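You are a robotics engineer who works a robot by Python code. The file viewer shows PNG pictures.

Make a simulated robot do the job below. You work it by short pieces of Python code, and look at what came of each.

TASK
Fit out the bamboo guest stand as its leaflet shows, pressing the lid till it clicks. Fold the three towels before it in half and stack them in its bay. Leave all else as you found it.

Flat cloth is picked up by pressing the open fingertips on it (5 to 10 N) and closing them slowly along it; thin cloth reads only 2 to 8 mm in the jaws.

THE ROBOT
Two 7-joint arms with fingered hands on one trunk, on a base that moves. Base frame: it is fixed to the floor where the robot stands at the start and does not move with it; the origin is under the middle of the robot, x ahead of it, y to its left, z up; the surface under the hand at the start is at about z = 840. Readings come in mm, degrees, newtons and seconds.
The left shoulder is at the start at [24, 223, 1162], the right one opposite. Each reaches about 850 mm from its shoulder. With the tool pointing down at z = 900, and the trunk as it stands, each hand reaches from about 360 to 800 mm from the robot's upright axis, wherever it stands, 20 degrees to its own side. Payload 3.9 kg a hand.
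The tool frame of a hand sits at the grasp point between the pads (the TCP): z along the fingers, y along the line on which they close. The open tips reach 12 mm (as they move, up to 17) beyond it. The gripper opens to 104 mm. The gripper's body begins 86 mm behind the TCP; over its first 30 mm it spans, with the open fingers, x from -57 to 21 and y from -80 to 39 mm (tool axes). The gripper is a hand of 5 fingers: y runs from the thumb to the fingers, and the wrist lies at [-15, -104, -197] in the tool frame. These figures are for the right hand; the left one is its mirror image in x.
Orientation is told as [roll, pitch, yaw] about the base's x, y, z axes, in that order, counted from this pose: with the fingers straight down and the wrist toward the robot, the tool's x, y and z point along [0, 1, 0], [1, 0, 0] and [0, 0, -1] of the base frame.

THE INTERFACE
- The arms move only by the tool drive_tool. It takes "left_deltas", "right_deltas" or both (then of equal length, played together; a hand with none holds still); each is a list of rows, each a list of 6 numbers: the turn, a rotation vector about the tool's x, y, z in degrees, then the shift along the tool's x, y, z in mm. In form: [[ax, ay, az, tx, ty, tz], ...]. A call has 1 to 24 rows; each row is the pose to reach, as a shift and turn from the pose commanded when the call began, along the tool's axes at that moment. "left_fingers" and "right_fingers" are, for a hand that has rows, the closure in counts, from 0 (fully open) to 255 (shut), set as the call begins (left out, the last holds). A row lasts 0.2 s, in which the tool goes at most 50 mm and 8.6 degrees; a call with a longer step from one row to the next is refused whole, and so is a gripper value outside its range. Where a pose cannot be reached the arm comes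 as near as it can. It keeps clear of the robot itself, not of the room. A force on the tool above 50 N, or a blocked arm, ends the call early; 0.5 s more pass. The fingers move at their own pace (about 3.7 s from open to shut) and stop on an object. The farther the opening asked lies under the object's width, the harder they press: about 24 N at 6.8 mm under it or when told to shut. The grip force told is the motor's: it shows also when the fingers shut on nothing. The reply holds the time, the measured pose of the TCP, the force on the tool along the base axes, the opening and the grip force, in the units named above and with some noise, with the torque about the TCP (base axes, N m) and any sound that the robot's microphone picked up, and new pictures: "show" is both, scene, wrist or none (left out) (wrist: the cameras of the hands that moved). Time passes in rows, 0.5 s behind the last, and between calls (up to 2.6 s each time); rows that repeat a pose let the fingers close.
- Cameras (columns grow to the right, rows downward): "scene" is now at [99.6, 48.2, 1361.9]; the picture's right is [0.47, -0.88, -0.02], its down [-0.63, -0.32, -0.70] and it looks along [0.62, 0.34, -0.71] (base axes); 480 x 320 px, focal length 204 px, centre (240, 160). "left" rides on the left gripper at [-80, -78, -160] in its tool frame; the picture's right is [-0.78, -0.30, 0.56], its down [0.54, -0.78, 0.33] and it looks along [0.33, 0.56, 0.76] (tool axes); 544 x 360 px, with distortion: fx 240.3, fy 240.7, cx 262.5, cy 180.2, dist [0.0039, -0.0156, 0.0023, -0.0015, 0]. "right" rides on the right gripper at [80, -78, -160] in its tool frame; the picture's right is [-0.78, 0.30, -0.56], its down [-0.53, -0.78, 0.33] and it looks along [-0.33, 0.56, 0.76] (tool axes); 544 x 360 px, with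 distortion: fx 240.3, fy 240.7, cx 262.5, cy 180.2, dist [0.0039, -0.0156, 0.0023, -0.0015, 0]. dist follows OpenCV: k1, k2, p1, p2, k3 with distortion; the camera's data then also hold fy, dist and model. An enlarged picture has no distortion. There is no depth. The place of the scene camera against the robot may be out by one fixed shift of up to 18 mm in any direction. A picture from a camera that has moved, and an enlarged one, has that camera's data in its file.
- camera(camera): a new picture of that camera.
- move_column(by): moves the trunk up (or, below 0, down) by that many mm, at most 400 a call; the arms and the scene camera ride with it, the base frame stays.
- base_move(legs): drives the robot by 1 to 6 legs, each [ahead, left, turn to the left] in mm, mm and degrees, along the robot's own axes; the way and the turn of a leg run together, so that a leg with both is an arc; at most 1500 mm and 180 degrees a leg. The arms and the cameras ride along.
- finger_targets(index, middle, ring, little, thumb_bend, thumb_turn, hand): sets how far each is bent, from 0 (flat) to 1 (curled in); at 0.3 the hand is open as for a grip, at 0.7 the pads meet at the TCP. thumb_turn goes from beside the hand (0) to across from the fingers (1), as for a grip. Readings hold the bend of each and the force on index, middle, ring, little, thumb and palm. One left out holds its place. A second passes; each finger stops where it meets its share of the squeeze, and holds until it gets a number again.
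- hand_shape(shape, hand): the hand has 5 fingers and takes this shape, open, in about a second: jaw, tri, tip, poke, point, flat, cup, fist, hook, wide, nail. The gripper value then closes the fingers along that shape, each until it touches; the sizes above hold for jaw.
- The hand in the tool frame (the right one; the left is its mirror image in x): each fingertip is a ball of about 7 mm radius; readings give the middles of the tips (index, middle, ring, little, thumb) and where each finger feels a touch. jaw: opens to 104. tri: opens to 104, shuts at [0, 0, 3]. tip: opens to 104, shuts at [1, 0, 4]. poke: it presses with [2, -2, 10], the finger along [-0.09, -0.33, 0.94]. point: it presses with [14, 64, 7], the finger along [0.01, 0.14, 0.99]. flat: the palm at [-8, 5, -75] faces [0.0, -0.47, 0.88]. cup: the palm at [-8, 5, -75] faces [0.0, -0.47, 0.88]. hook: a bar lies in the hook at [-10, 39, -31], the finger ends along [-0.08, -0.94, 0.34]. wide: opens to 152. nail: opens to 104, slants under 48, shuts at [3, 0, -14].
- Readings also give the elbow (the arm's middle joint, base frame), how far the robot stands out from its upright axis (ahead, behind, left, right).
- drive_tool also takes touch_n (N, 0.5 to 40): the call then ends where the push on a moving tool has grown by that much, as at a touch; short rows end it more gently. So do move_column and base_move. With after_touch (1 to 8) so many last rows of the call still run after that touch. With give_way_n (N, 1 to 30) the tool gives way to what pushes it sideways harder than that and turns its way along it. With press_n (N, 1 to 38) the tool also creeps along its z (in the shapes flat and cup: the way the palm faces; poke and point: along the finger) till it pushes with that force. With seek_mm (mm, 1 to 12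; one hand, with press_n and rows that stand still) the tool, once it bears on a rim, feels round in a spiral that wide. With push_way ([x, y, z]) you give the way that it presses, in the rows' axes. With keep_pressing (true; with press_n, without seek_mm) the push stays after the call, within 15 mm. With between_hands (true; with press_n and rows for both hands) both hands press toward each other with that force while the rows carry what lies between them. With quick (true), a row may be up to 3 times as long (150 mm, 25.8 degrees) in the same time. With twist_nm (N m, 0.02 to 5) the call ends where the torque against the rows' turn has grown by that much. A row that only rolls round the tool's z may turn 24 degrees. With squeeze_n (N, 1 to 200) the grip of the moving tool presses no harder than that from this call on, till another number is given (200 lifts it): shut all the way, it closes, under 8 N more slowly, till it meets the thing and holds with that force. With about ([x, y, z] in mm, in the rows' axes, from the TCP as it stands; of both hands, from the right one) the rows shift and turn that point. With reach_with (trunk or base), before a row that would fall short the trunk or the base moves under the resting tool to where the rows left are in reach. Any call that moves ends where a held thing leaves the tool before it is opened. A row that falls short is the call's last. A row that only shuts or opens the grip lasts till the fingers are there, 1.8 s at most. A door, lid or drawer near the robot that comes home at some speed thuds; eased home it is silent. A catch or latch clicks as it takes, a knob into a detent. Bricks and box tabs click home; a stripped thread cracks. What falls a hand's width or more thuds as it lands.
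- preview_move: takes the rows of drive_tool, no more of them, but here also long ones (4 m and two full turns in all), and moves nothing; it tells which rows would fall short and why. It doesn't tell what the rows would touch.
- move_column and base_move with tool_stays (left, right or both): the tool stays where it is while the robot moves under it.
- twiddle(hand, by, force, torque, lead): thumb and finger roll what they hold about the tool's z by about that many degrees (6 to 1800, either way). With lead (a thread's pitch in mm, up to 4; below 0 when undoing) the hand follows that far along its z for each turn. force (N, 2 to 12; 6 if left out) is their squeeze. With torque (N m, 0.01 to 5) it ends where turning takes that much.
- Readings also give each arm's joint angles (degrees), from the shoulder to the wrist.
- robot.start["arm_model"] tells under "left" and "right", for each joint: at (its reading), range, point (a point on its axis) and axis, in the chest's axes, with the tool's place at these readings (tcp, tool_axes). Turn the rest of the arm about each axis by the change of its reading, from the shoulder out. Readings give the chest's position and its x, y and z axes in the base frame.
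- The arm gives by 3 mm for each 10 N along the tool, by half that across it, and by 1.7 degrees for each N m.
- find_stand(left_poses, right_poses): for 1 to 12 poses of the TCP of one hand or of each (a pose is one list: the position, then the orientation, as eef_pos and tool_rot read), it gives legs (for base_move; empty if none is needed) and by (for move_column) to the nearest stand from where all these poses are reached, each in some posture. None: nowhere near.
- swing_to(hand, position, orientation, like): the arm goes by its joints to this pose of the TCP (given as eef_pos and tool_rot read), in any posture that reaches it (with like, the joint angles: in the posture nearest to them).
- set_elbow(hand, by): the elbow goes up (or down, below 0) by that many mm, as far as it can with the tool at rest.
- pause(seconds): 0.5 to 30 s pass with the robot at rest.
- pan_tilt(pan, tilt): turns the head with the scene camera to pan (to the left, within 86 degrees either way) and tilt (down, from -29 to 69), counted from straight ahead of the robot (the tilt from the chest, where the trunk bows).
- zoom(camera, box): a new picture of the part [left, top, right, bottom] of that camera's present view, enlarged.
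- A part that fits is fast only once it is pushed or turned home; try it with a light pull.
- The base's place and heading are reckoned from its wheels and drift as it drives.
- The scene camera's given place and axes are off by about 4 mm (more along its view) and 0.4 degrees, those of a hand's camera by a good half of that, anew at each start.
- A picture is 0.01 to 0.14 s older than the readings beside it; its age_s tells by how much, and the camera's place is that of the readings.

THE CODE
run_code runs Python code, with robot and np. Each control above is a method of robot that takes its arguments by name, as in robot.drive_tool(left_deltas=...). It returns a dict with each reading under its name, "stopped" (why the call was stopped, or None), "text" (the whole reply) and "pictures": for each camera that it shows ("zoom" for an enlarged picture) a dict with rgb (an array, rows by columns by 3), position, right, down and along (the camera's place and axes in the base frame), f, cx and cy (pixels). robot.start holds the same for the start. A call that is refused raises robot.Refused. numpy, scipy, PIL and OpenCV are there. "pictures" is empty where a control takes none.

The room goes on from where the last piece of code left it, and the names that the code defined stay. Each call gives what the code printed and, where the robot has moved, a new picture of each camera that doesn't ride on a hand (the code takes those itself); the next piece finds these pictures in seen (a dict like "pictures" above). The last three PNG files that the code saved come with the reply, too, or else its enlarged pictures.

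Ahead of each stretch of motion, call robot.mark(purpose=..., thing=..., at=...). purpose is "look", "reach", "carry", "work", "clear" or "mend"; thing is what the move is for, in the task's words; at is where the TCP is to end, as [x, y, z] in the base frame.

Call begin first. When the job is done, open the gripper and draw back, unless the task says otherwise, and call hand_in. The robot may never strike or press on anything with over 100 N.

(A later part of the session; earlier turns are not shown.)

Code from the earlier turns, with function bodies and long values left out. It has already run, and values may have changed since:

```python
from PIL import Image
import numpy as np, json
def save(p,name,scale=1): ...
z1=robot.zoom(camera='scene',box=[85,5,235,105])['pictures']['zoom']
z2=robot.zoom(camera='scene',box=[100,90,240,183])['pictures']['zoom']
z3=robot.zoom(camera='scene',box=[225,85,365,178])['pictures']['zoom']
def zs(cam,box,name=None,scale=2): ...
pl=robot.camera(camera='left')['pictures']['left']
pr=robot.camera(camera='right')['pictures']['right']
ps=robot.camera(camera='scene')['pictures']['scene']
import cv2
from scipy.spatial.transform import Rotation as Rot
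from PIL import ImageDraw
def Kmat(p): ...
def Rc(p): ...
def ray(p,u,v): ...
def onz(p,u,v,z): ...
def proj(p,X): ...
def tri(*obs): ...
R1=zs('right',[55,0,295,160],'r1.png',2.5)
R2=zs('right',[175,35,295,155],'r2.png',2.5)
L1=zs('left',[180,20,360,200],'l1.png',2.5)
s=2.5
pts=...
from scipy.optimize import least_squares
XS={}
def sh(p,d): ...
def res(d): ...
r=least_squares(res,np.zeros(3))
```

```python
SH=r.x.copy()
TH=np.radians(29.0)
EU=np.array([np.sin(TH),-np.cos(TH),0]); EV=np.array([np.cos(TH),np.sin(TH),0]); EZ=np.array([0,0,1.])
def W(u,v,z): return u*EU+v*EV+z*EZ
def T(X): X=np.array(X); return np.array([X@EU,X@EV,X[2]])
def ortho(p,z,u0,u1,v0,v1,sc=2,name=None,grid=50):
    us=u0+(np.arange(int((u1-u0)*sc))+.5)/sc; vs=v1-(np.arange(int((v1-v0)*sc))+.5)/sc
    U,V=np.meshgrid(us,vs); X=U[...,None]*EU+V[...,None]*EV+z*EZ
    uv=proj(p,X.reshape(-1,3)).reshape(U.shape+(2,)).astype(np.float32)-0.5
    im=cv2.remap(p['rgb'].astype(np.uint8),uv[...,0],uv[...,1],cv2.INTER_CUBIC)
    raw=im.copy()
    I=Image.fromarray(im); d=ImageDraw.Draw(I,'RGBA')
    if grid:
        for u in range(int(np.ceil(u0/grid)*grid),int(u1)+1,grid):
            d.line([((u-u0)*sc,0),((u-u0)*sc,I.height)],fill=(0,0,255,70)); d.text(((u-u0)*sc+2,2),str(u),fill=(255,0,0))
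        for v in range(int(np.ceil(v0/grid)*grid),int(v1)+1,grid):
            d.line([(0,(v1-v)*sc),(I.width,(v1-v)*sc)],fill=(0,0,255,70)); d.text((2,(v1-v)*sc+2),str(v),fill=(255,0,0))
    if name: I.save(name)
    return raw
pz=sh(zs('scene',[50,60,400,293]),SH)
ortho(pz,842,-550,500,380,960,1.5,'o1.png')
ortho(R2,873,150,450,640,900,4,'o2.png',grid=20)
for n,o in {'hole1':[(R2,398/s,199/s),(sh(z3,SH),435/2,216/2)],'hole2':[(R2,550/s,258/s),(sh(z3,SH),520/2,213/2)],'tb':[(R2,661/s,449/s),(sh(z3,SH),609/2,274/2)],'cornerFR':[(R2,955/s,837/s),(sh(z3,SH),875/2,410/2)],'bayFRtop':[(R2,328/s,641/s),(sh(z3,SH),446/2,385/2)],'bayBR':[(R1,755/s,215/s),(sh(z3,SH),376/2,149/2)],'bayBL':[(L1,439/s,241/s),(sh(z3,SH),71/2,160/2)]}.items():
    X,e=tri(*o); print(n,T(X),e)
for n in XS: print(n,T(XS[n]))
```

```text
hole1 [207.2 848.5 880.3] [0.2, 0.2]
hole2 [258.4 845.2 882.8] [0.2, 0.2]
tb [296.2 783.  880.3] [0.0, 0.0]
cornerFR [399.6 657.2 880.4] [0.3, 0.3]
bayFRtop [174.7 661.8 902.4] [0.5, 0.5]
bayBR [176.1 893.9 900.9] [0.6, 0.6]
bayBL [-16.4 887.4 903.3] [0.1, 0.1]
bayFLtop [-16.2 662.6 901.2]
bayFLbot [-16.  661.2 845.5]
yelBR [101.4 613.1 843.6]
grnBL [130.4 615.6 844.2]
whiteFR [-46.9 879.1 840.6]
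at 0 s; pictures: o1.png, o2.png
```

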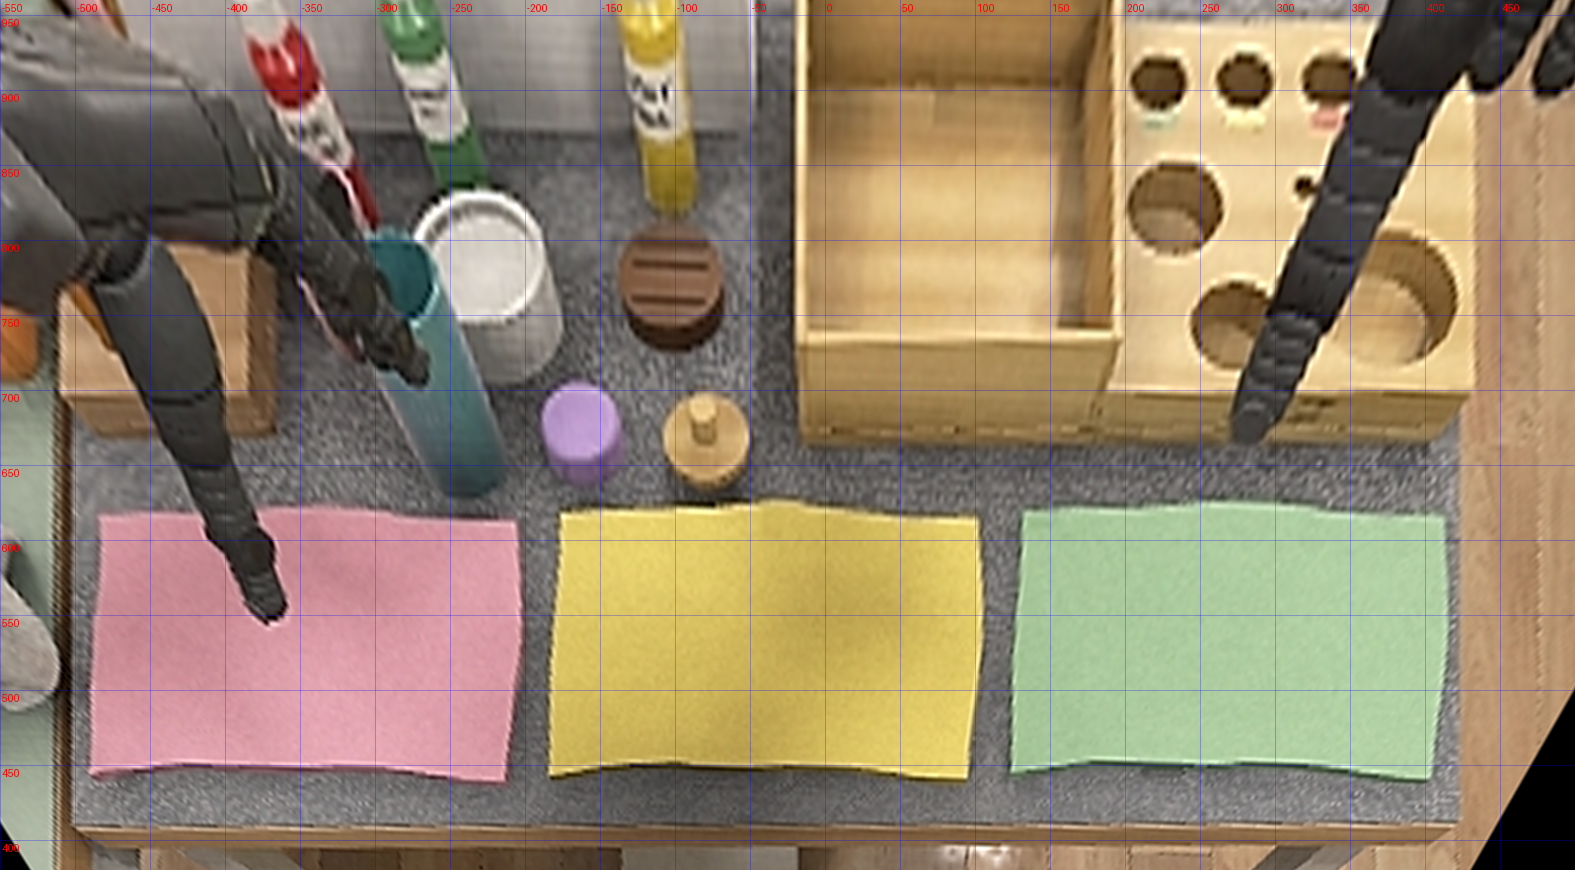

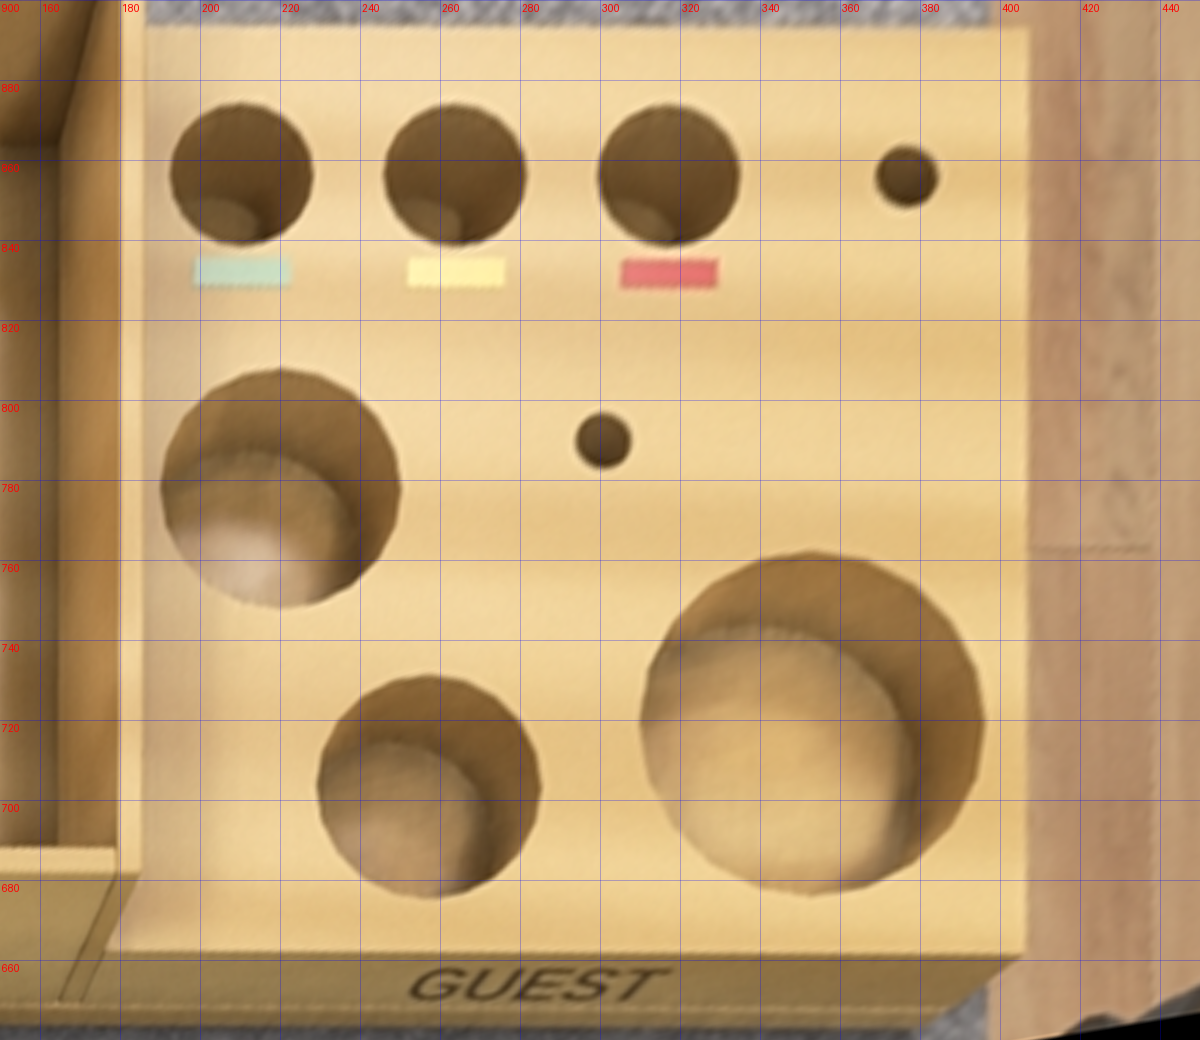

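```python
AM=robot.start['arm_model']
def fk_chest(h,q,allp=False):
    m=AM[h]; R=np.eye(3); t=np.zeros(3); P=[]
    for i in range(7):
        a=np.array(m['axis'][i]); a=a/np.linalg.norm(a); p=np.array(m['point'][i])
        P.append(R@p+t)
        Ri=Rot.from_rotvec(a*np.radians(q[i]-m['at'][i])).as_matrix()
        t=t+R@(p-Ri@p); R=R@Ri
    pos=R@np.array(m['tcp'])+t; Rt=R@np.array(m['tool_axes']).T
    return (pos,Rt,P) if allp else (pos,Rt)
st=robot.start
C0=np.array(st['chest position']); CA0=np.array(st['chest axes']).T
for h in ('left','right'):
    p,R,P=fk_chest(h,st[h+'_joint angles'],True); print(h,C0+CA0@p,st[h+'_eef_pos'],[ (C0+CA0@x).round() for x in P])
R0=np.array([[0,1,0],[1,0,0],[0,0,-1.]]).T
def rpy2R(o): return Rot.from_euler('xyz',o,degrees=True).as_matrix()@R0
def R2rpy(R): return Rot.from_matrix(R@R0.T).as_euler('xyz',degrees=True)
# base outline
for z in (150,250,350):
    print(z,[onz(pr,u/2,v/2,z)[:2].round() for u,v in [(10,712),(80,665),(190,646),(250,670),(288,716)]],[onz(pl,u/2,v/2,z)[:2].round() for u,v in [(1085,448),(1020,480),(980,530),(972,600),(1020,718)]])
def pose(u,v,z,yaw=0): return list(W(u,v,z))+[0,0,29+yaw]
print(robot.find_stand(right_poses=[pose(-300,830,960,30),pose(-440,720,980,35),pose(372,850,1000,-15),pose(347,713,880,-15)])['text'])
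print(robot.find_stand(left_poses=[pose(-300,830,960,20),pose(-440,720,980,30),pose(372,850,1000,-35),pose(347,713,880,-35)])['text'])
```

```text
left [ 296.6  402.7 1033.5] [296.6, 404.6, 1031.9] [array([  24.,  154., 1162.]), array([  24.,  223., 1162.]), array([   3.,  313., 1128.]), array([ -30.,  530., 1058.]), array([  47.,  506., 1115.]), array([ 192.,  418., 1231.]), array([ 225.,  418., 1187.])]
right [ 429.8   66.  1149.2] [430.1, 68.6, 1148.4] [array([  24., -154., 1162.]), array([  24., -223., 1162.]), array([ 109., -237., 1208.]), array([ 311., -251., 1319.]), array([ 328., -154., 1334.]), array([ 326.,   51., 1347.]), array([ 359.,   51., 1302.])]
150 [array([ 98., 235.]), array([183., 187.]), array([257.,  53.]), array([253., -62.]), array([ 206., -166.])] [array([259., -26.]), array([256.,  71.]), array([217., 160.]), array([138., 230.]), array([-12., 267.])]
250 [array([120., 227.]), array([198., 184.]), array([265.,  61.]), array([261., -44.]), array([ 218., -139.])] [array([255.,   7.]), array([253.,  95.]), array([217., 176.]), array([145., 239.]), array([ 10., 273.])]
350 [array([142., 220.]), array([213., 180.]), array([274.,  69.]), array([270., -26.]), array([ 231., -112.])] [array([251.,  41.]), array([249., 119.]), array([217., 192.]), array([153., 248.]), array([ 32., 278.])]
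legs: [[150.0, 225.0, 0.0], [0.0, 0.0, 60.0]]
by: 0.0
legs: [[300.0, 0.0, 0.0]]
by: 0.0
at 0 s; pictures: scene
```

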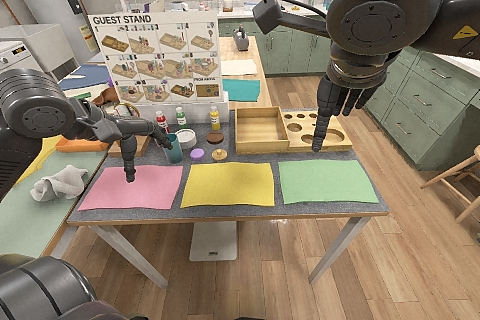

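```python
Z1=sh(z1,SH); Z2=sh(z2,SH); Z3=sh(z3,SH)
L2=zs('left',[0,0,270,230],'l2.png',2.5)
for n,o in {'yelcap':[(L1,338/s,362/s),(Z2,779/2,119/2)],'lidknob':[(L1,735/s,510/s),(Z2,817/2,414/2)],'drain':[(L1,567/s,512/s),(Z2,790/2,317/2)],'soap':[(L1,633/s,704/s),(Z2,667/2,430/2)],
  'leafBR':[(L1,338/s,270/s),(Z2,850/2,80/2)],'boxFRtop':[(L1,362/s,249/s),(Z2,880/2,72/2)]}.items():
    X,e=tri(*o); print(n,T(X),e)
a=zs('scene',[190,70,250,110],'a.png',2)
b=zs('scene',[95,90,185,160],'b.png',2)
```

```text
yelcap [-101.   831.4  943.5] [0.6, 0.6]
lidknob [-77.3 658.  871.4] [0.5, 0.5]
drain [-99.6 759.7 855.6] [0.8, 0.8]
soap [-158.1  659.2  861.4] [1.0, 1.0]
leafBR [-61.8 875.9 942.6] [0.1, 0.1]
boxFRtop [-43.9 894.7 933.1] [3.5, 3.5]
at 0 s; pictures: l2.png, a.png, b.png
```

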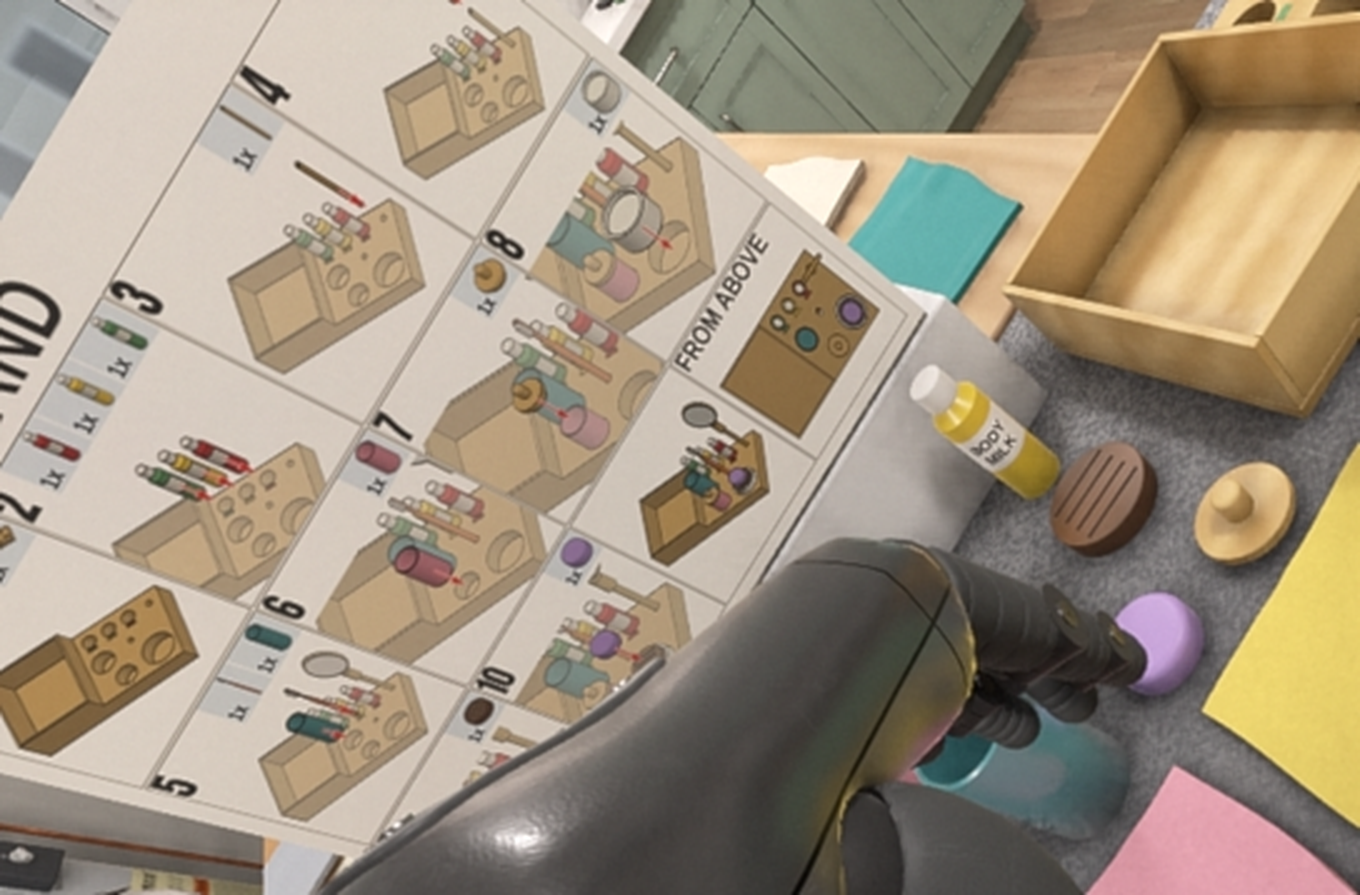

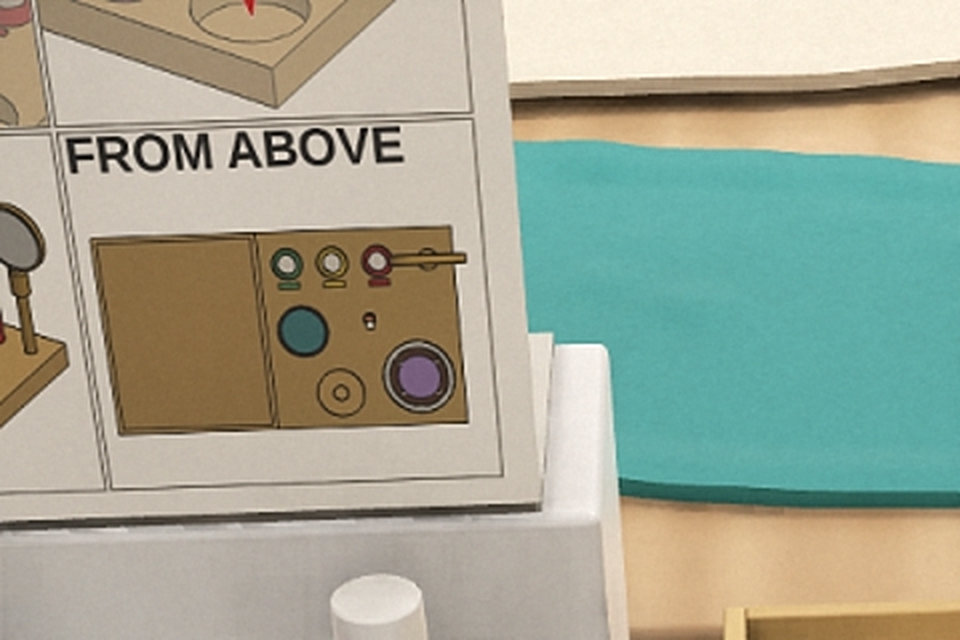

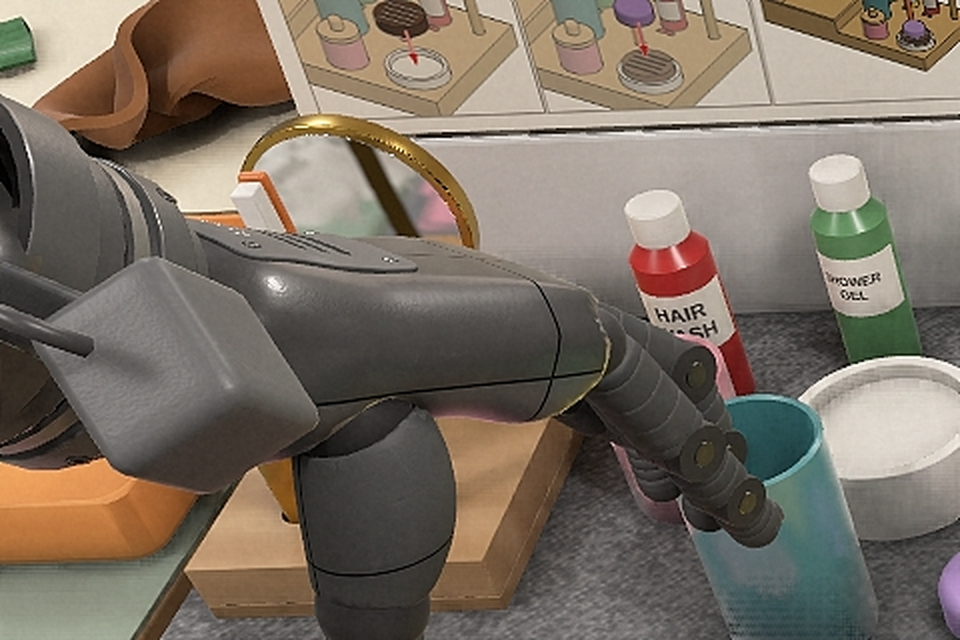

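```python
B=sh(b,SH)
for n,o in {'p4 corner(4/8 row line right)':[(L2,586/s,59/s),(Z1,853/2,299/2)],'row2/3 right':[(L2,767/s,205/s),(Z1,870/2,460/2)],'3/4 top':[(L2,239/s,68/s),(Z1,640/2,116/2)],'2/3 top':[(L2,111/s,296/s),(Z1,447/2,121/2)],'5/6 row':[(L2,250/s,607/s),(Z1,306/2,316/2)]}.items():
    X,e=tri(*o); print(n,T(X),e)
print('green cap',T(onz(B,835/2,166/2,943.5)),'red cap',T(onz(B,653/2,203/2,943.5)))
print('tumbler',T(onz(Z2,478/2,329/2,935)),T(onz(Z2,519/2,465/2,841)))
print('dish',T(onz(Z2,581/2,309/2,878)))
print('block',T(onz(B,216/2,616/2,841)),T(onz(B,503/2,605/2,841)),T(onz(B,187/2,572/2,871)))
print('tb hole',T(onz(B,290/2,518/2,871)))
for z in (960,980,1000,1020): print(z,T(onz(B,252/2,175/2,z)),T(onz(B,330/2,118/2,z)))
ortho(sh(zs('scene',[0,60,200,320]),SH),842,-900,-300,100,900,1.2,'o1.png')
```

```text
p4 corner(4/8 row line right) [ -70.8  912.2 1122. ] [1.5, 1.5]
row2/3 right [ -68.4  910.  1030.6] [0.5, 0.5]
3/4 top [-166.4  900.8 1210.5] [3.3, 3.3]
2/3 top [-270.5  918.3 1208.4] [2.3, 2.3]
5/6 row [-364.2  883.8 1128.3] [1.3, 1.3]
green cap [-238.7  832.9  943.5] red cap [-310.8  807.4  943.5]
tumbler [-238.4  658.3  935. ] [-241.2  658.3  841. ]
dish [-214.5  745.4  878. ]
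block [-485.3  670.   841. ] [-368.2  671.5  841. ] [-480.3  664.1  871. ]
tb hole [-451.7  695.1  871. ]
960 [-474.4  811.4  960. ] [-459.2  857.   960. ]
980 [-451.2  777.1  980. ] [-436.8  820.5  980. ]
1000 [-428.1  742.8 1000. ] [-414.4  784.  1000. ]
1020 [-404.9  708.6 1020. ] [-391.9  747.4 1020. ]
at 0 s; pictures: o1.png
```

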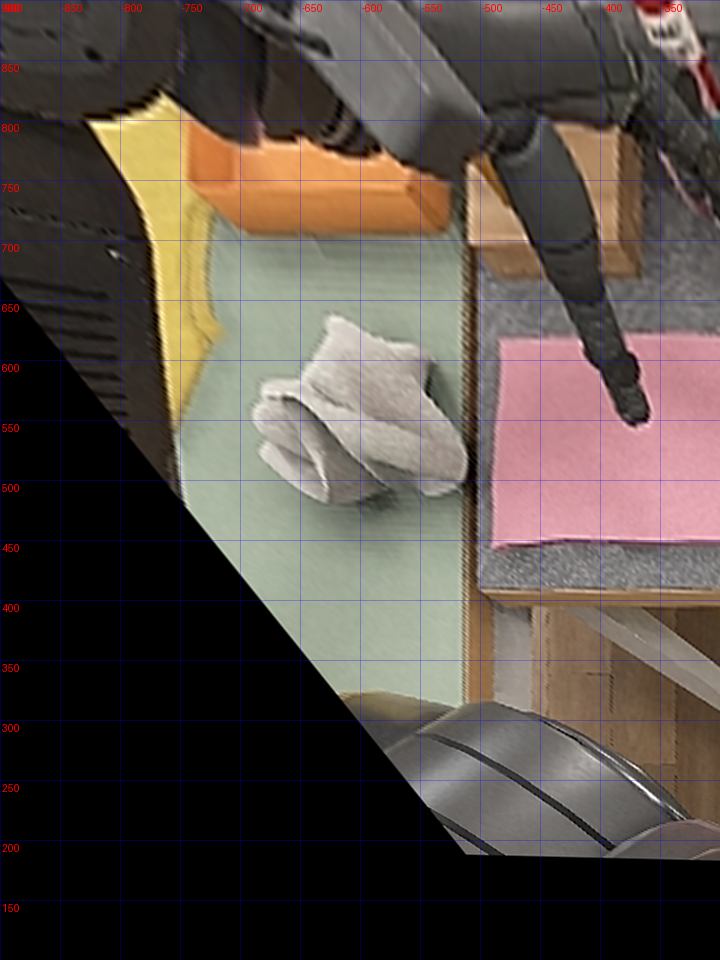

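```python
S=dict(robot.start)
def upd(r):
    global S
    S={**S,**{k:v for k,v in r.items() if k not in('pictures',)}}
    return r
def cur(h): return np.array(S[h+'_eef_pos'],float), rpy2R(S[h+'_tool_rot'])
def Rt(psi=0,pitch=0,roll=0):
    # tool orientation in table terms: yaw psi (left +), then fingers leaning forward by pitch, then fingers leaning left by roll
    return Rot.from_euler('z',29+psi,degrees=True).as_matrix()@Rot.from_euler('y',-pitch,degrees=True).as_matrix()@Rot.from_euler('x',roll,degrees=True).as_matrix()@R0
def brief(h,r=None):
    r=r or S
    p,R=cur(h); e=R2rpy(Rot.from_euler('z',-29,degrees=True).as_matrix()@R)
    print(h,'t',S['time_s'],'uvz',T(p),'rpy',e,'F',T(S[h+'_force']),'M',np.array2string(np.array(S[h+'_torque']),precision=2),'w',S[h+'_grip_width'],'ff',S[h+'_finger_force'],S[h+'_finger forces'],'stop',r.get('stopped'))
robot.mark(purpose='reach',thing='red bottle',at=[532,390,1032])
r=upd(robot.base_move(legs=[[235,-15,0]]))
print(r['text'])
```

```text
time_s: 2.3
left_eef_pos: [532.5, 388.8, 1031.6]
left_tool_rot: [-0.1, 0.0, -0.2]
left_force: [0.0, -0.2, -0.1]
left_torque: [0.02, -0.02, 0.02]
left_grip_width: 103.6
left_finger_force: 0.1
left_shape: jaw
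left_bend: [0.3, 0.3, 0.3, 0.3, 0.3, 0.97]
left_finger forces: [0.0, 0.0, 0.0, 0.1, 0.0, 0.1]
left_fingertips: [[-5.8, 58.9, 2.8], [10.9, 58.9, 4.1], [28.1, 59.5, 0.3], [43.0, 56.5, -19.3], [-0.3, -58.8, 2.0]]
left_joint angles: [-29.1, 66.0, 63.5, 137.7, 79.2, -91.5, 25.3]
left_elbow: [205.0, 514.0, 1058.0]
right_eef_pos: [666.5, 52.8, 1147.9]
right_tool_rot: [-0.1, 0.1, 0.1]
right_force: [0.3, 0.3, -0.2]
right_torque: [-0.05, 0.02, -0.02]
right_grip_width: 103.6
right_finger_force: 0.0
right_shape: jaw
right_bend: [0.3, 0.3, 0.3, 0.3, 0.3, 0.97]
right_finger forces: [0.1, 0.0, 0.0, 0.0, 0.1, 0.1]
right_fingertips: [[5.5, 57.7, 2.7], [-10.7, 59.2, 4.1], [-27.6, 58.6, 0.4], [-42.5, 56.6, -18.7], [-0.6, -58.7, 2.0]]
right_joint angles: [121.2, 8.3, -86.7, 97.0, -98.1, 93.0, -91.8]
right_elbow: [546.0, -266.0, 1318.0]
trunk travel left (down, up): [-278.0, 113.0]
robot x, y, heading: [234.0, -15.0, 0.0]
stands out: [510.0, 380.0, 600.0, 300.0]
chest position: [220.0, -12.9, 1163.1]
chest axes: [[0.9988, -0.0007, -0.0487], [0.0006, 1.0, -0.0021], [0.0487, 0.002, 0.9988]]
head pan, tilt: [27.8, 42.7]
at 2 s; pictures: scene
```

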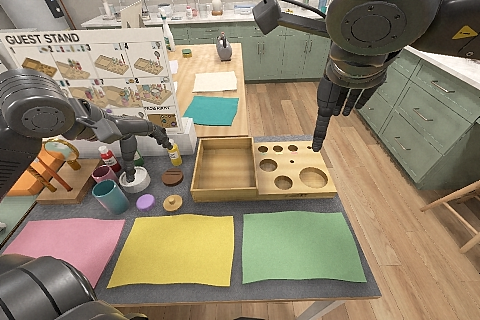

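```python
A1=zs('scene',[5,115,140,205],'a.png',3)
A2=zs('scene',[85,135,205,215],'b.png',3)
pl2=robot.camera(camera='left')['pictures']['left']; pr2=robot.camera(camera='right')['pictures']['right']
Image.fromarray(np.concatenate([pl2['rgb'],pr2['rgb']],1)).resize((1904,630),Image.LANCZOS).save('c.png')
```

```text
at 2 s; pictures: a.png, b.png, c.png
```

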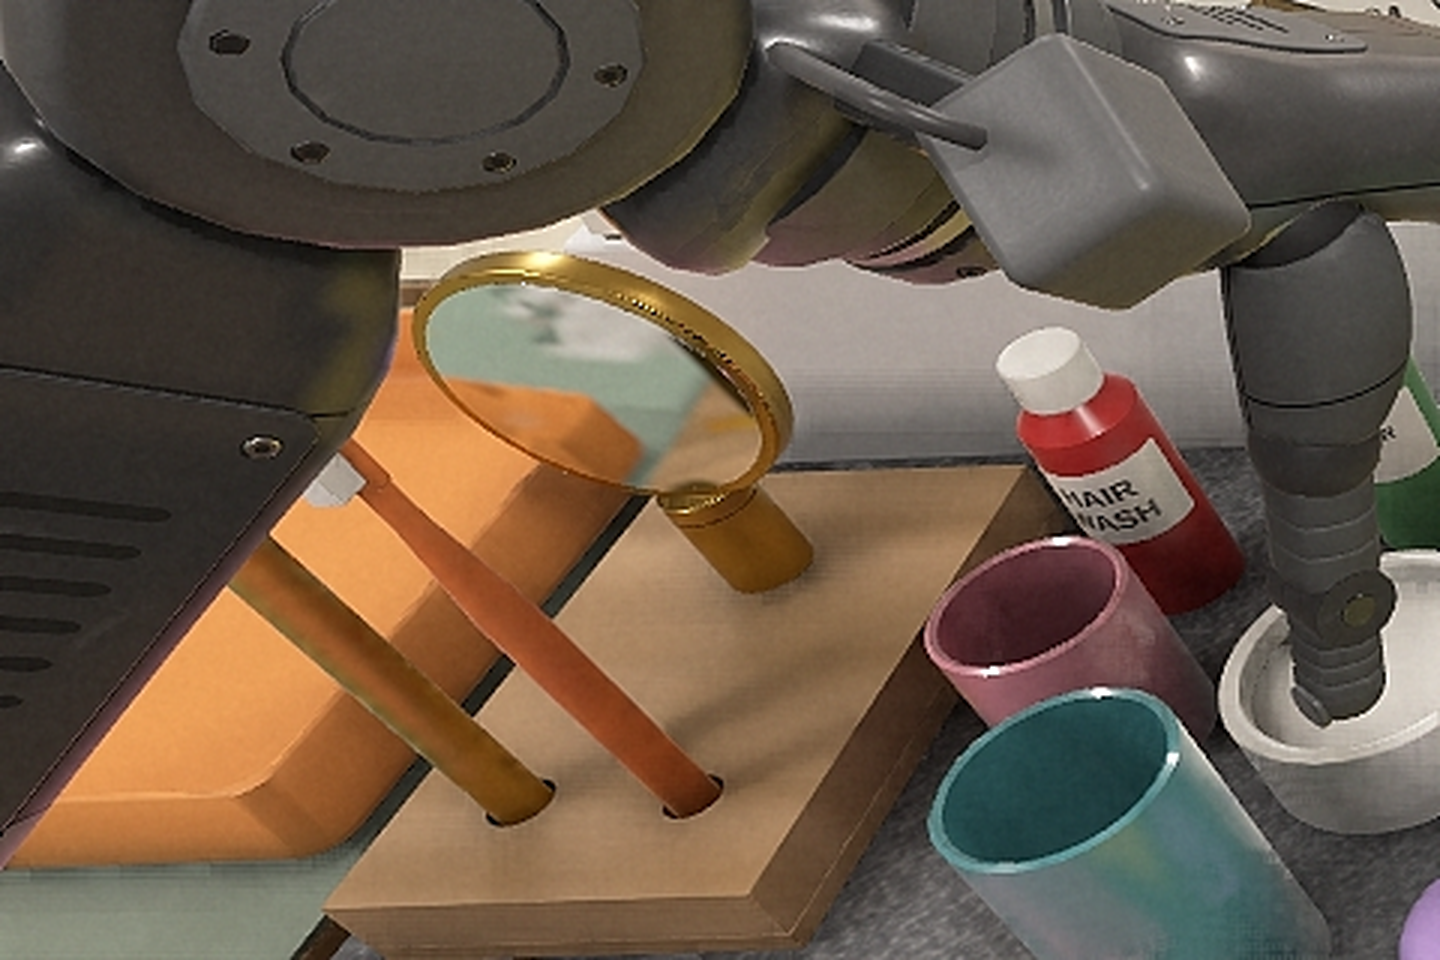

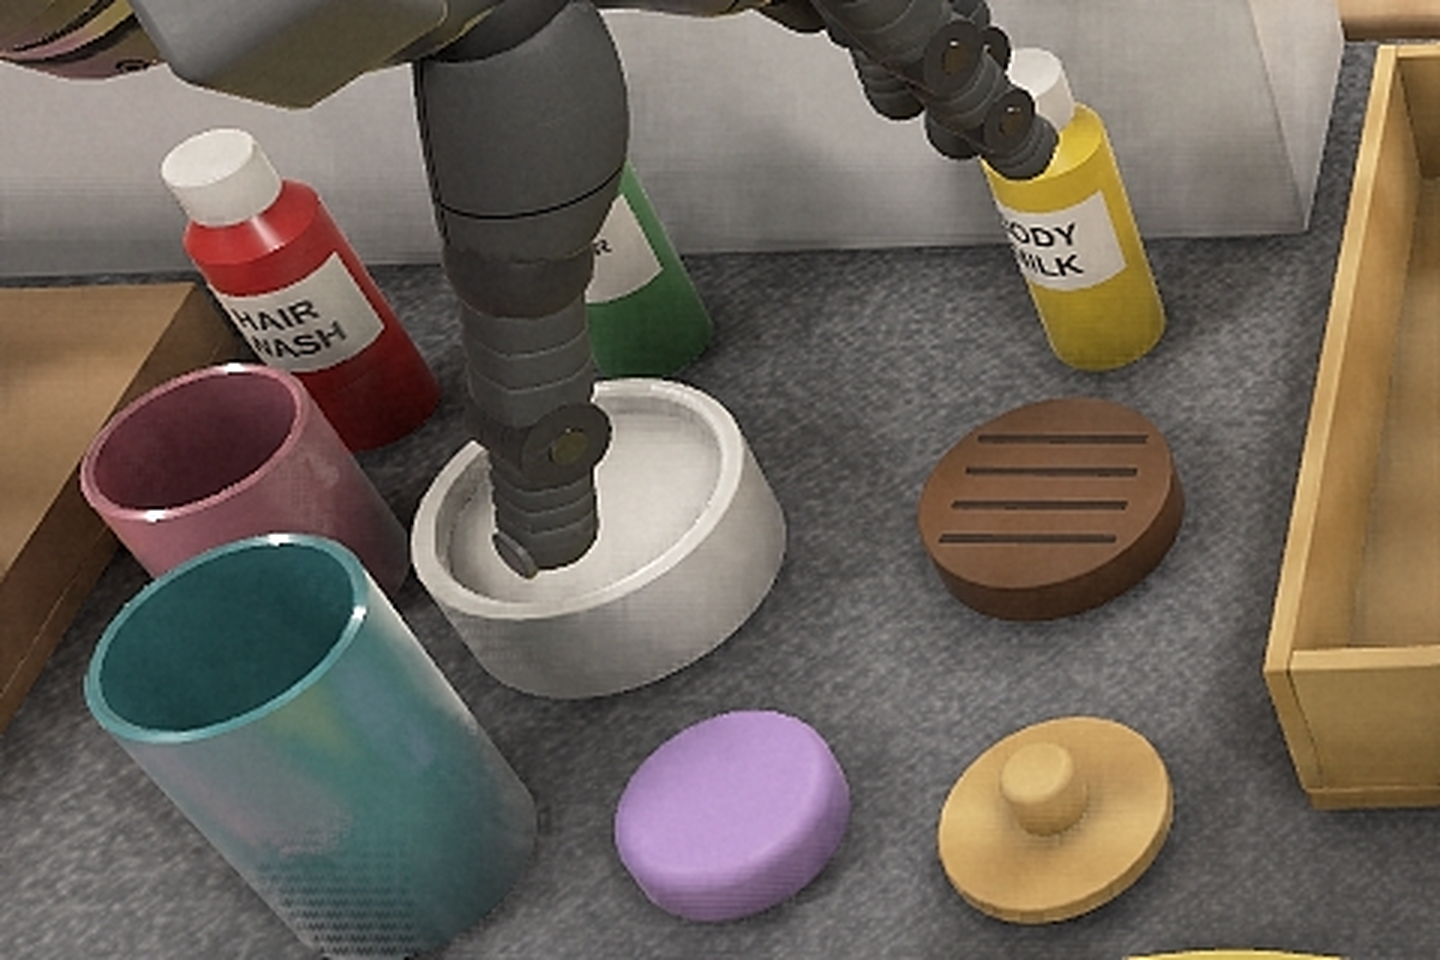

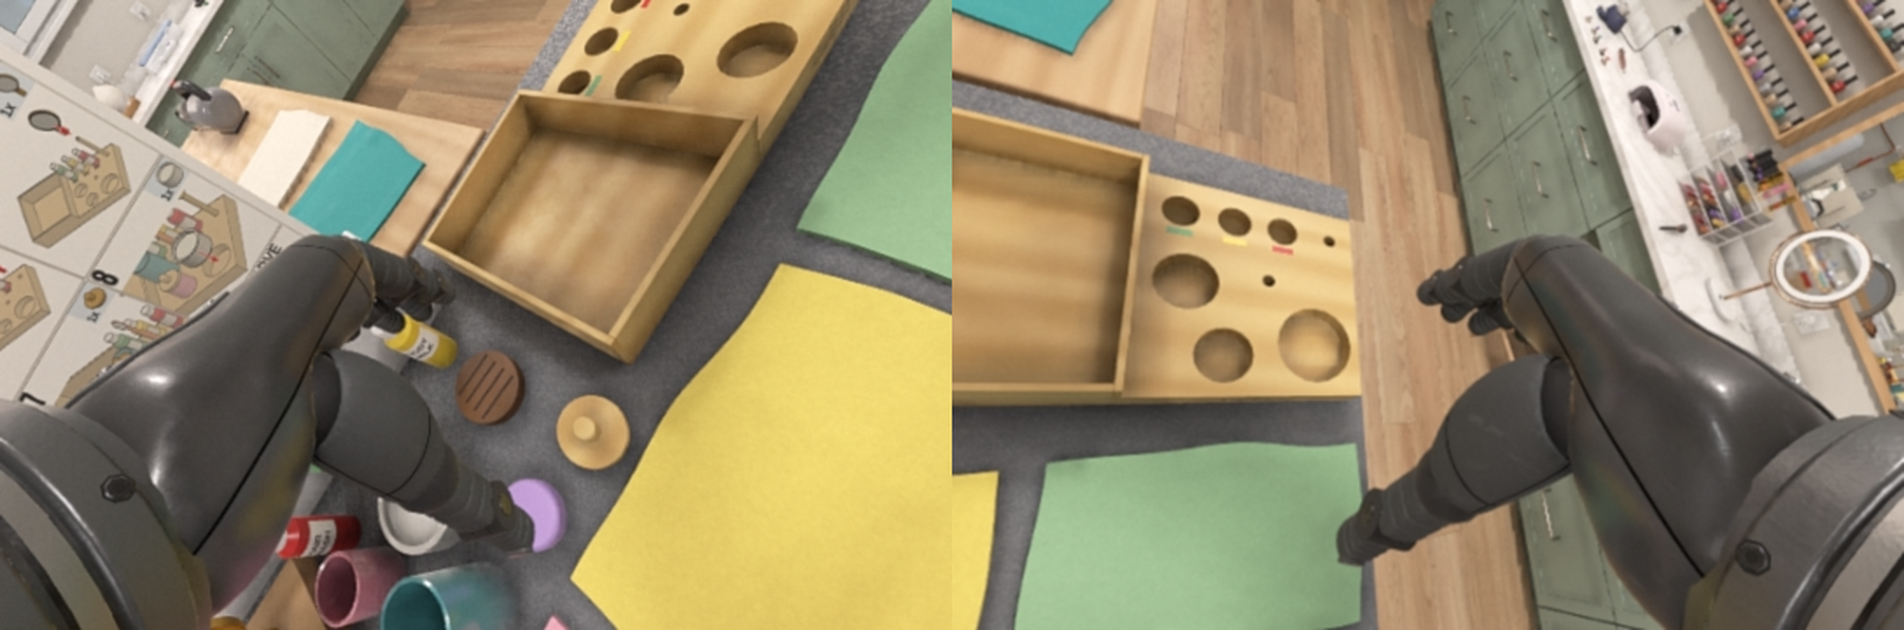

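```python
from scipy.ndimage import map_coordinates, gaussian_filter
def zoom_at(cam,X,half_mm,name=None,scale=2,pic=None):
    p=pic or robot.camera(camera=cam)['pictures'][cam]
    q=sh(p,SH) if cam=='scene' else p
    c=proj(q,X)[0]; d=(np.array(X)-q['position'])@np.array(q['along']); h=half_mm*p['f']/d
    H,Wd=p['rgb'].shape[:2]; hw=h*Wd/H
    h=min(h,H/2); hw=min(hw,Wd/2)
    c[0]=np.clip(c[0],hw,Wd-hw); c[1]=np.clip(c[1],h,H-h)
    z=zs(cam,[float(c[0]-hw),float(c[1]-h),float(c[0]+hw),float(c[1]+h)])
    if cam=='scene': z=sh(z,SH)
    if name: save(z,name,scale)
    return z
def circ(c,r,n=72,a0=0,a1=360):
    a=np.radians(np.linspace(a0,a1,n,endpoint=(a1-a0)<360)); return W(*c)+r*(np.cos(a)[:,None]*EU+np.sin(a)[:,None]*EV)
def edges(p,P,win=5,sig=0.8):
    uv=proj(p,P); t=np.gradient(uv,axis=0); nrm=np.stack([t[:,1],-t[:,0]],1); nrm/=np.linalg.norm(nrm,axis=1)[:,None]+1e-9
    im=gaussian_filter(p['rgb'].astype(float),(sig,sig,0)); ss=np.arange(-win,win+.01,.25); out=[]
    H,Wd=im.shape[:2]
    for a,n in zip(uv,nrm):
        q=a+ss[:,None]*n-0.5
        if q.min()<1 or q[:,0].max()>Wd-2 or q[:,1].max()>H-2: continue
        prof=np.stack([map_coordinates(im[...,k],[q[:,1],q[:,0]],order=1) for k in range(3)],1)
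        g=np.linalg.norm(np.gradient(gaussian_filter(prof,(2,0)),axis=0),axis=1); i=g.argmax()
        if 0<i<len(ss)-1: out.append((*(a+ss[i]*n),g[i]))
    return np.array(out)
def fitc(p,c,r,win=6,a0=0,a1=360,fixr=False):
    c=np.array(c,float)
    for w in (win,win/2):
        e=edges(p,circ(c,r,72,a0,a1),w); Q=np.array([T(onz(p,u,v,c[2]))[:2] for u,v,_ in e])
        f=least_squares(lambda x:np.linalg.norm(Q-x[:2],axis=1)-(r if fixr else x[2]),[c[0],c[1],r],loss='cauchy',f_scale=0.3)
        c[:2]=f.x[:2]; r=r if fixr else f.x[2]
    return c,r,float(np.median(np.abs(f.fun)))
def draw(p,curves,name=None,scale=2):
    I=Image.fromarray(p['rgb'].astype(np.uint8)); I=I.resize((int(I.width*scale),int(I.height*scale)),Image.LANCZOS); d=ImageDraw.Draw(I)
    for P in curves:
        for u,v in proj(p,P)*scale: d.ellipse([u-1,v-1,u+1,v+1],fill=(0,255,0))
    if name: I.save(name)
    return I
def tile(ims,name,cols=2):
    w=max(i.width for i in ims); h=max(i.height for i in ims); rows=(len(ims)+cols-1)//cols
    I=Image.new('RGB',(w*cols,h*rows))
    for k,i in enumerate(ims): I.paste(i,((k%cols)*w,(k//cols)*h))
    I.save(name)
H0={'green':(207,849,17.5),'yellow':(259,849,17.5),'red':(312,849,17.5),'post':(371,849,7.8),'brush':(296,783,7),'tumbler':(217,771,29.5),'jar':(253,698,27.5),'dish':(347,713,42)}
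ZR=zoom_at('right',W(290,775,879),125); ZS=zoom_at('scene',W(290,775,879),110); ZL=zs('left',[300,0,480,119])
FH={}
for z in (876,880):
  for n,(u,v,r_) in H0.items():
    o=[]
    for cn,p in (('R',ZR),('S',ZS),('L',ZL)):
        try:
            c,rr,e=fitc(p,(u,v,z),r_,8); o.append(f'{cn} {c[0]:.1f},{c[1]:.1f} r{rr:.1f} e{e:.2f}'); FH[n,cn,z]=(c,rr)
        except Exception as ex: o.append(cn+' -')
    print(z,n,o)
tile([draw(p,[circ(*FH[n,cn,880]) for n in H0 if (n,cn,880) in FH],scale=1.7) for cn,p in (('R',ZR),('S',ZS),('L',ZL))],'a.png')
```

```text
876 green ['R 208.6,850.8 r17.7 e0.03', 'S 208.2,850.0 r17.8 e0.05', 'L 205.9,851.2 r17.6 e0.08']
876 yellow ['R 261.6,850.5 r17.7 e0.06', 'S 261.3,850.3 r17.8 e0.03', 'L 258.4,851.0 r17.6 e0.02']
876 red ['R 314.7,850.3 r17.7 e0.03', 'S 314.4,850.5 r17.9 e0.03', 'L 310.8,850.9 r17.6 e0.02']
876 post ['R 373.8,850.1 r7.7 e0.05', 'S 373.7,850.9 r7.9 e0.03', 'L -']
876 brush ['R 298.4,784.5 r6.9 e0.04', 'S 298.2,784.5 r7.1 e0.04', 'L 294.8,785.5 r6.9 e0.03']
876 tumbler ['R 218.2,772.7 r29.7 e0.10', 'S 218.0,772.1 r29.8 e0.09', 'L 215.7,773.9 r29.4 e0.12']
876 jar ['R 254.9,698.6 r27.7 e0.11', 'S 255.0,698.2 r27.8 e0.11', 'L 252.0,700.4 r27.4 e0.11']
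876 dish ['R 350.2,714.2 r42.6 e0.13', 'S 350.4,714.6 r42.8 e0.15', 'L -']
880 green ['R 208.2,848.2 r17.6 e0.06', 'S 207.5,845.6 r17.7 e0.05', 'L 202.7,847.3 r17.4 e0.08']
880 yellow ['R 260.8,848.0 r17.6 e0.04', 'S 260.1,845.9 r17.7 e0.05', 'L 254.5,847.2 r17.3 e0.01']
880 red ['R 313.3,847.8 r17.5 e0.02', 'S 312.8,846.2 r17.7 e0.07', 'L 306.2,847.0 r17.3 e0.07']
880 post ['R 371.9,847.6 r7.6 e0.05', 'S 371.7,846.5 r7.8 e0.04', 'L -']
880 brush ['R 297.2,782.6 r6.8 e0.03', 'S 296.8,780.6 r7.0 e0.05', 'L 290.4,782.5 r6.8 e0.04']
880 tumbler ['R 217.7,770.9 r29.4 e0.08', 'S 217.3,768.3 r29.5 e0.07', 'L 212.3,771.0 r29.0 e0.12']
880 jar ['R 254.1,697.5 r27.5 e0.10', 'S 253.9,695.1 r27.6 e0.10', 'L 248.2,698.5 r27.1 e0.07']
880 dish ['R 348.5,713.0 r42.2 e0.13', 'S 348.5,711.3 r42.5 e0.15', 'L -']
at 2 s; pictures: a.png
```

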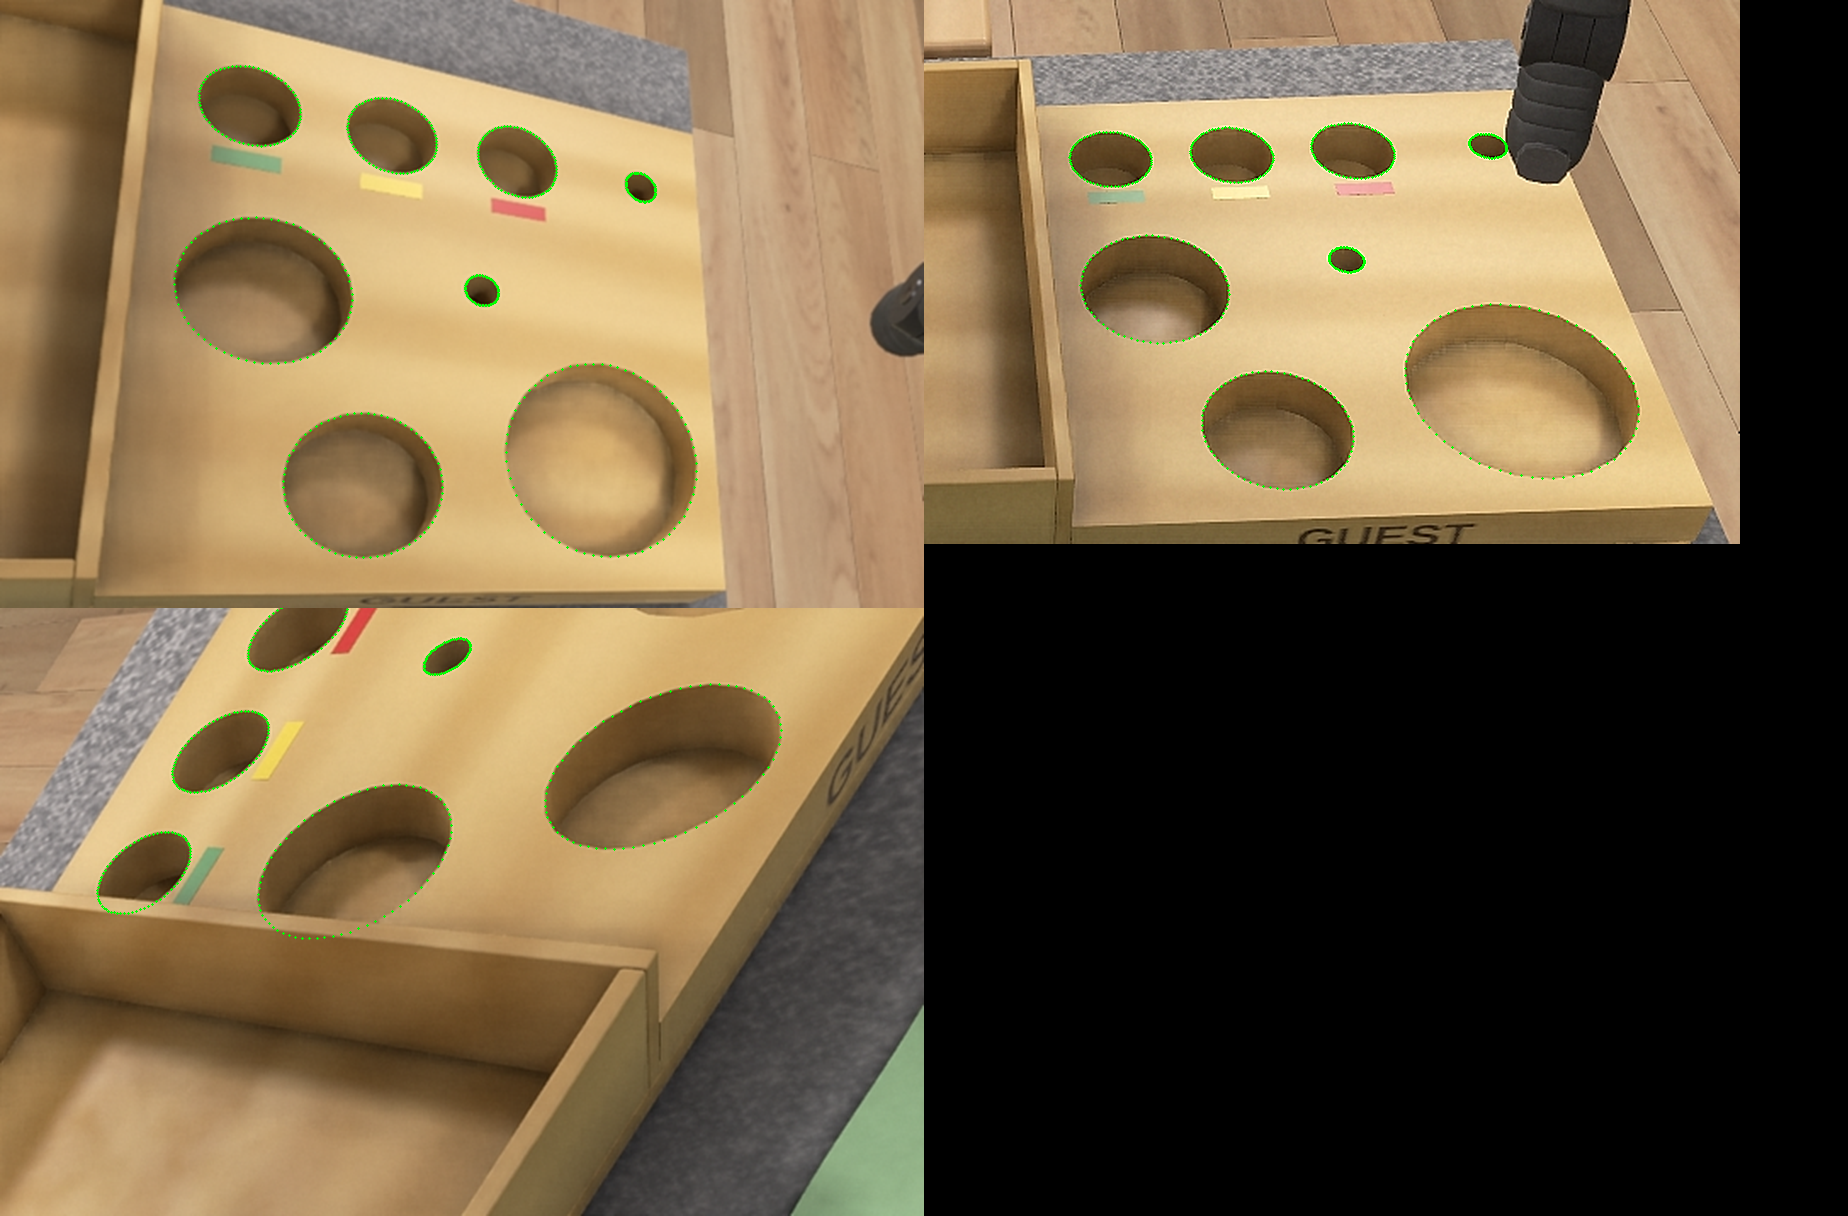

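```python
HOLE={n:(FH[n,'R',876][0]+FH[n,'S',876][0])/2 for n in H0}; HR={n:FH[n,'R',876][1] for n in H0}
A1s=sh(A1,SH); A2s=sh(A2,SH)
LB=zs('left',[110,245,290,360],'a.png',2.5)
LC=zs('left',[200,160,400,330],'b.png',2.5)
for n,o in {'redcap':[(A1s,1040/3,355/3),(B,653/2,203/2)],'mirrortop':[(A1s,520/3,258/3),(B,330/2,118/2)],'posthole':[(A1s,520/3,803/3),(B,300/2,512/2)],'blockFRbot':[(A1s,803/3,945/3),(B,503/2,605/2)],'blockFRtop':[(A1s,750/3,895/3),(B,485/2,566/2)],'tumbler':[(A2s,226/3,640/3),(Z2,478/2,329/2)],'lidknob':[(A2s,1035/3,767/3),(Z2,817/2,414/2)]}.items():
    X,e=tri(*o); print(n,T(X),e)
for n,uv in {'brushhole':(693,796),'posthole':(520,803),'mirror':(772,566),'blockBR':(1027,465)}.items(): print(n,[T(onz(A1s,uv[0]/3,uv[1]/3,z)) for z in (866,872)])
```

```text
redcap [-308.6  803.4  944.8] [1.1, 1.1]
mirrortop [-416.8  788.   997.7] [0.1, 0.1]
posthole [-452.   702.8  866.8] [0.7, 0.7]
blockFRbot [-364.9  667.1  843.9] [1.2, 1.2]
blockFRtop [-364.7  666.8  867.5] [0.4, 0.4]
tumbler [-231.1  642.2  946.8] [0.9, 0.9]
lidknob [-75.5 649.8 878.6] [0.9, 0.9]
brushhole [array([-402.3,  703.4,  866. ]), array([-396. ,  698.7,  872. ])]
posthole [array([-452. ,  702.8,  866. ]), array([-445. ,  698.1,  872. ])]
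mirror [array([-428.6,  794.7,  866. ]), array([-422. ,  788.9,  872. ])]
blockBR [array([-367. ,  837.7,  866. ]), array([-361.1,  831.4,  872. ])]
at 2 s; pictures: a.png, b.png
```

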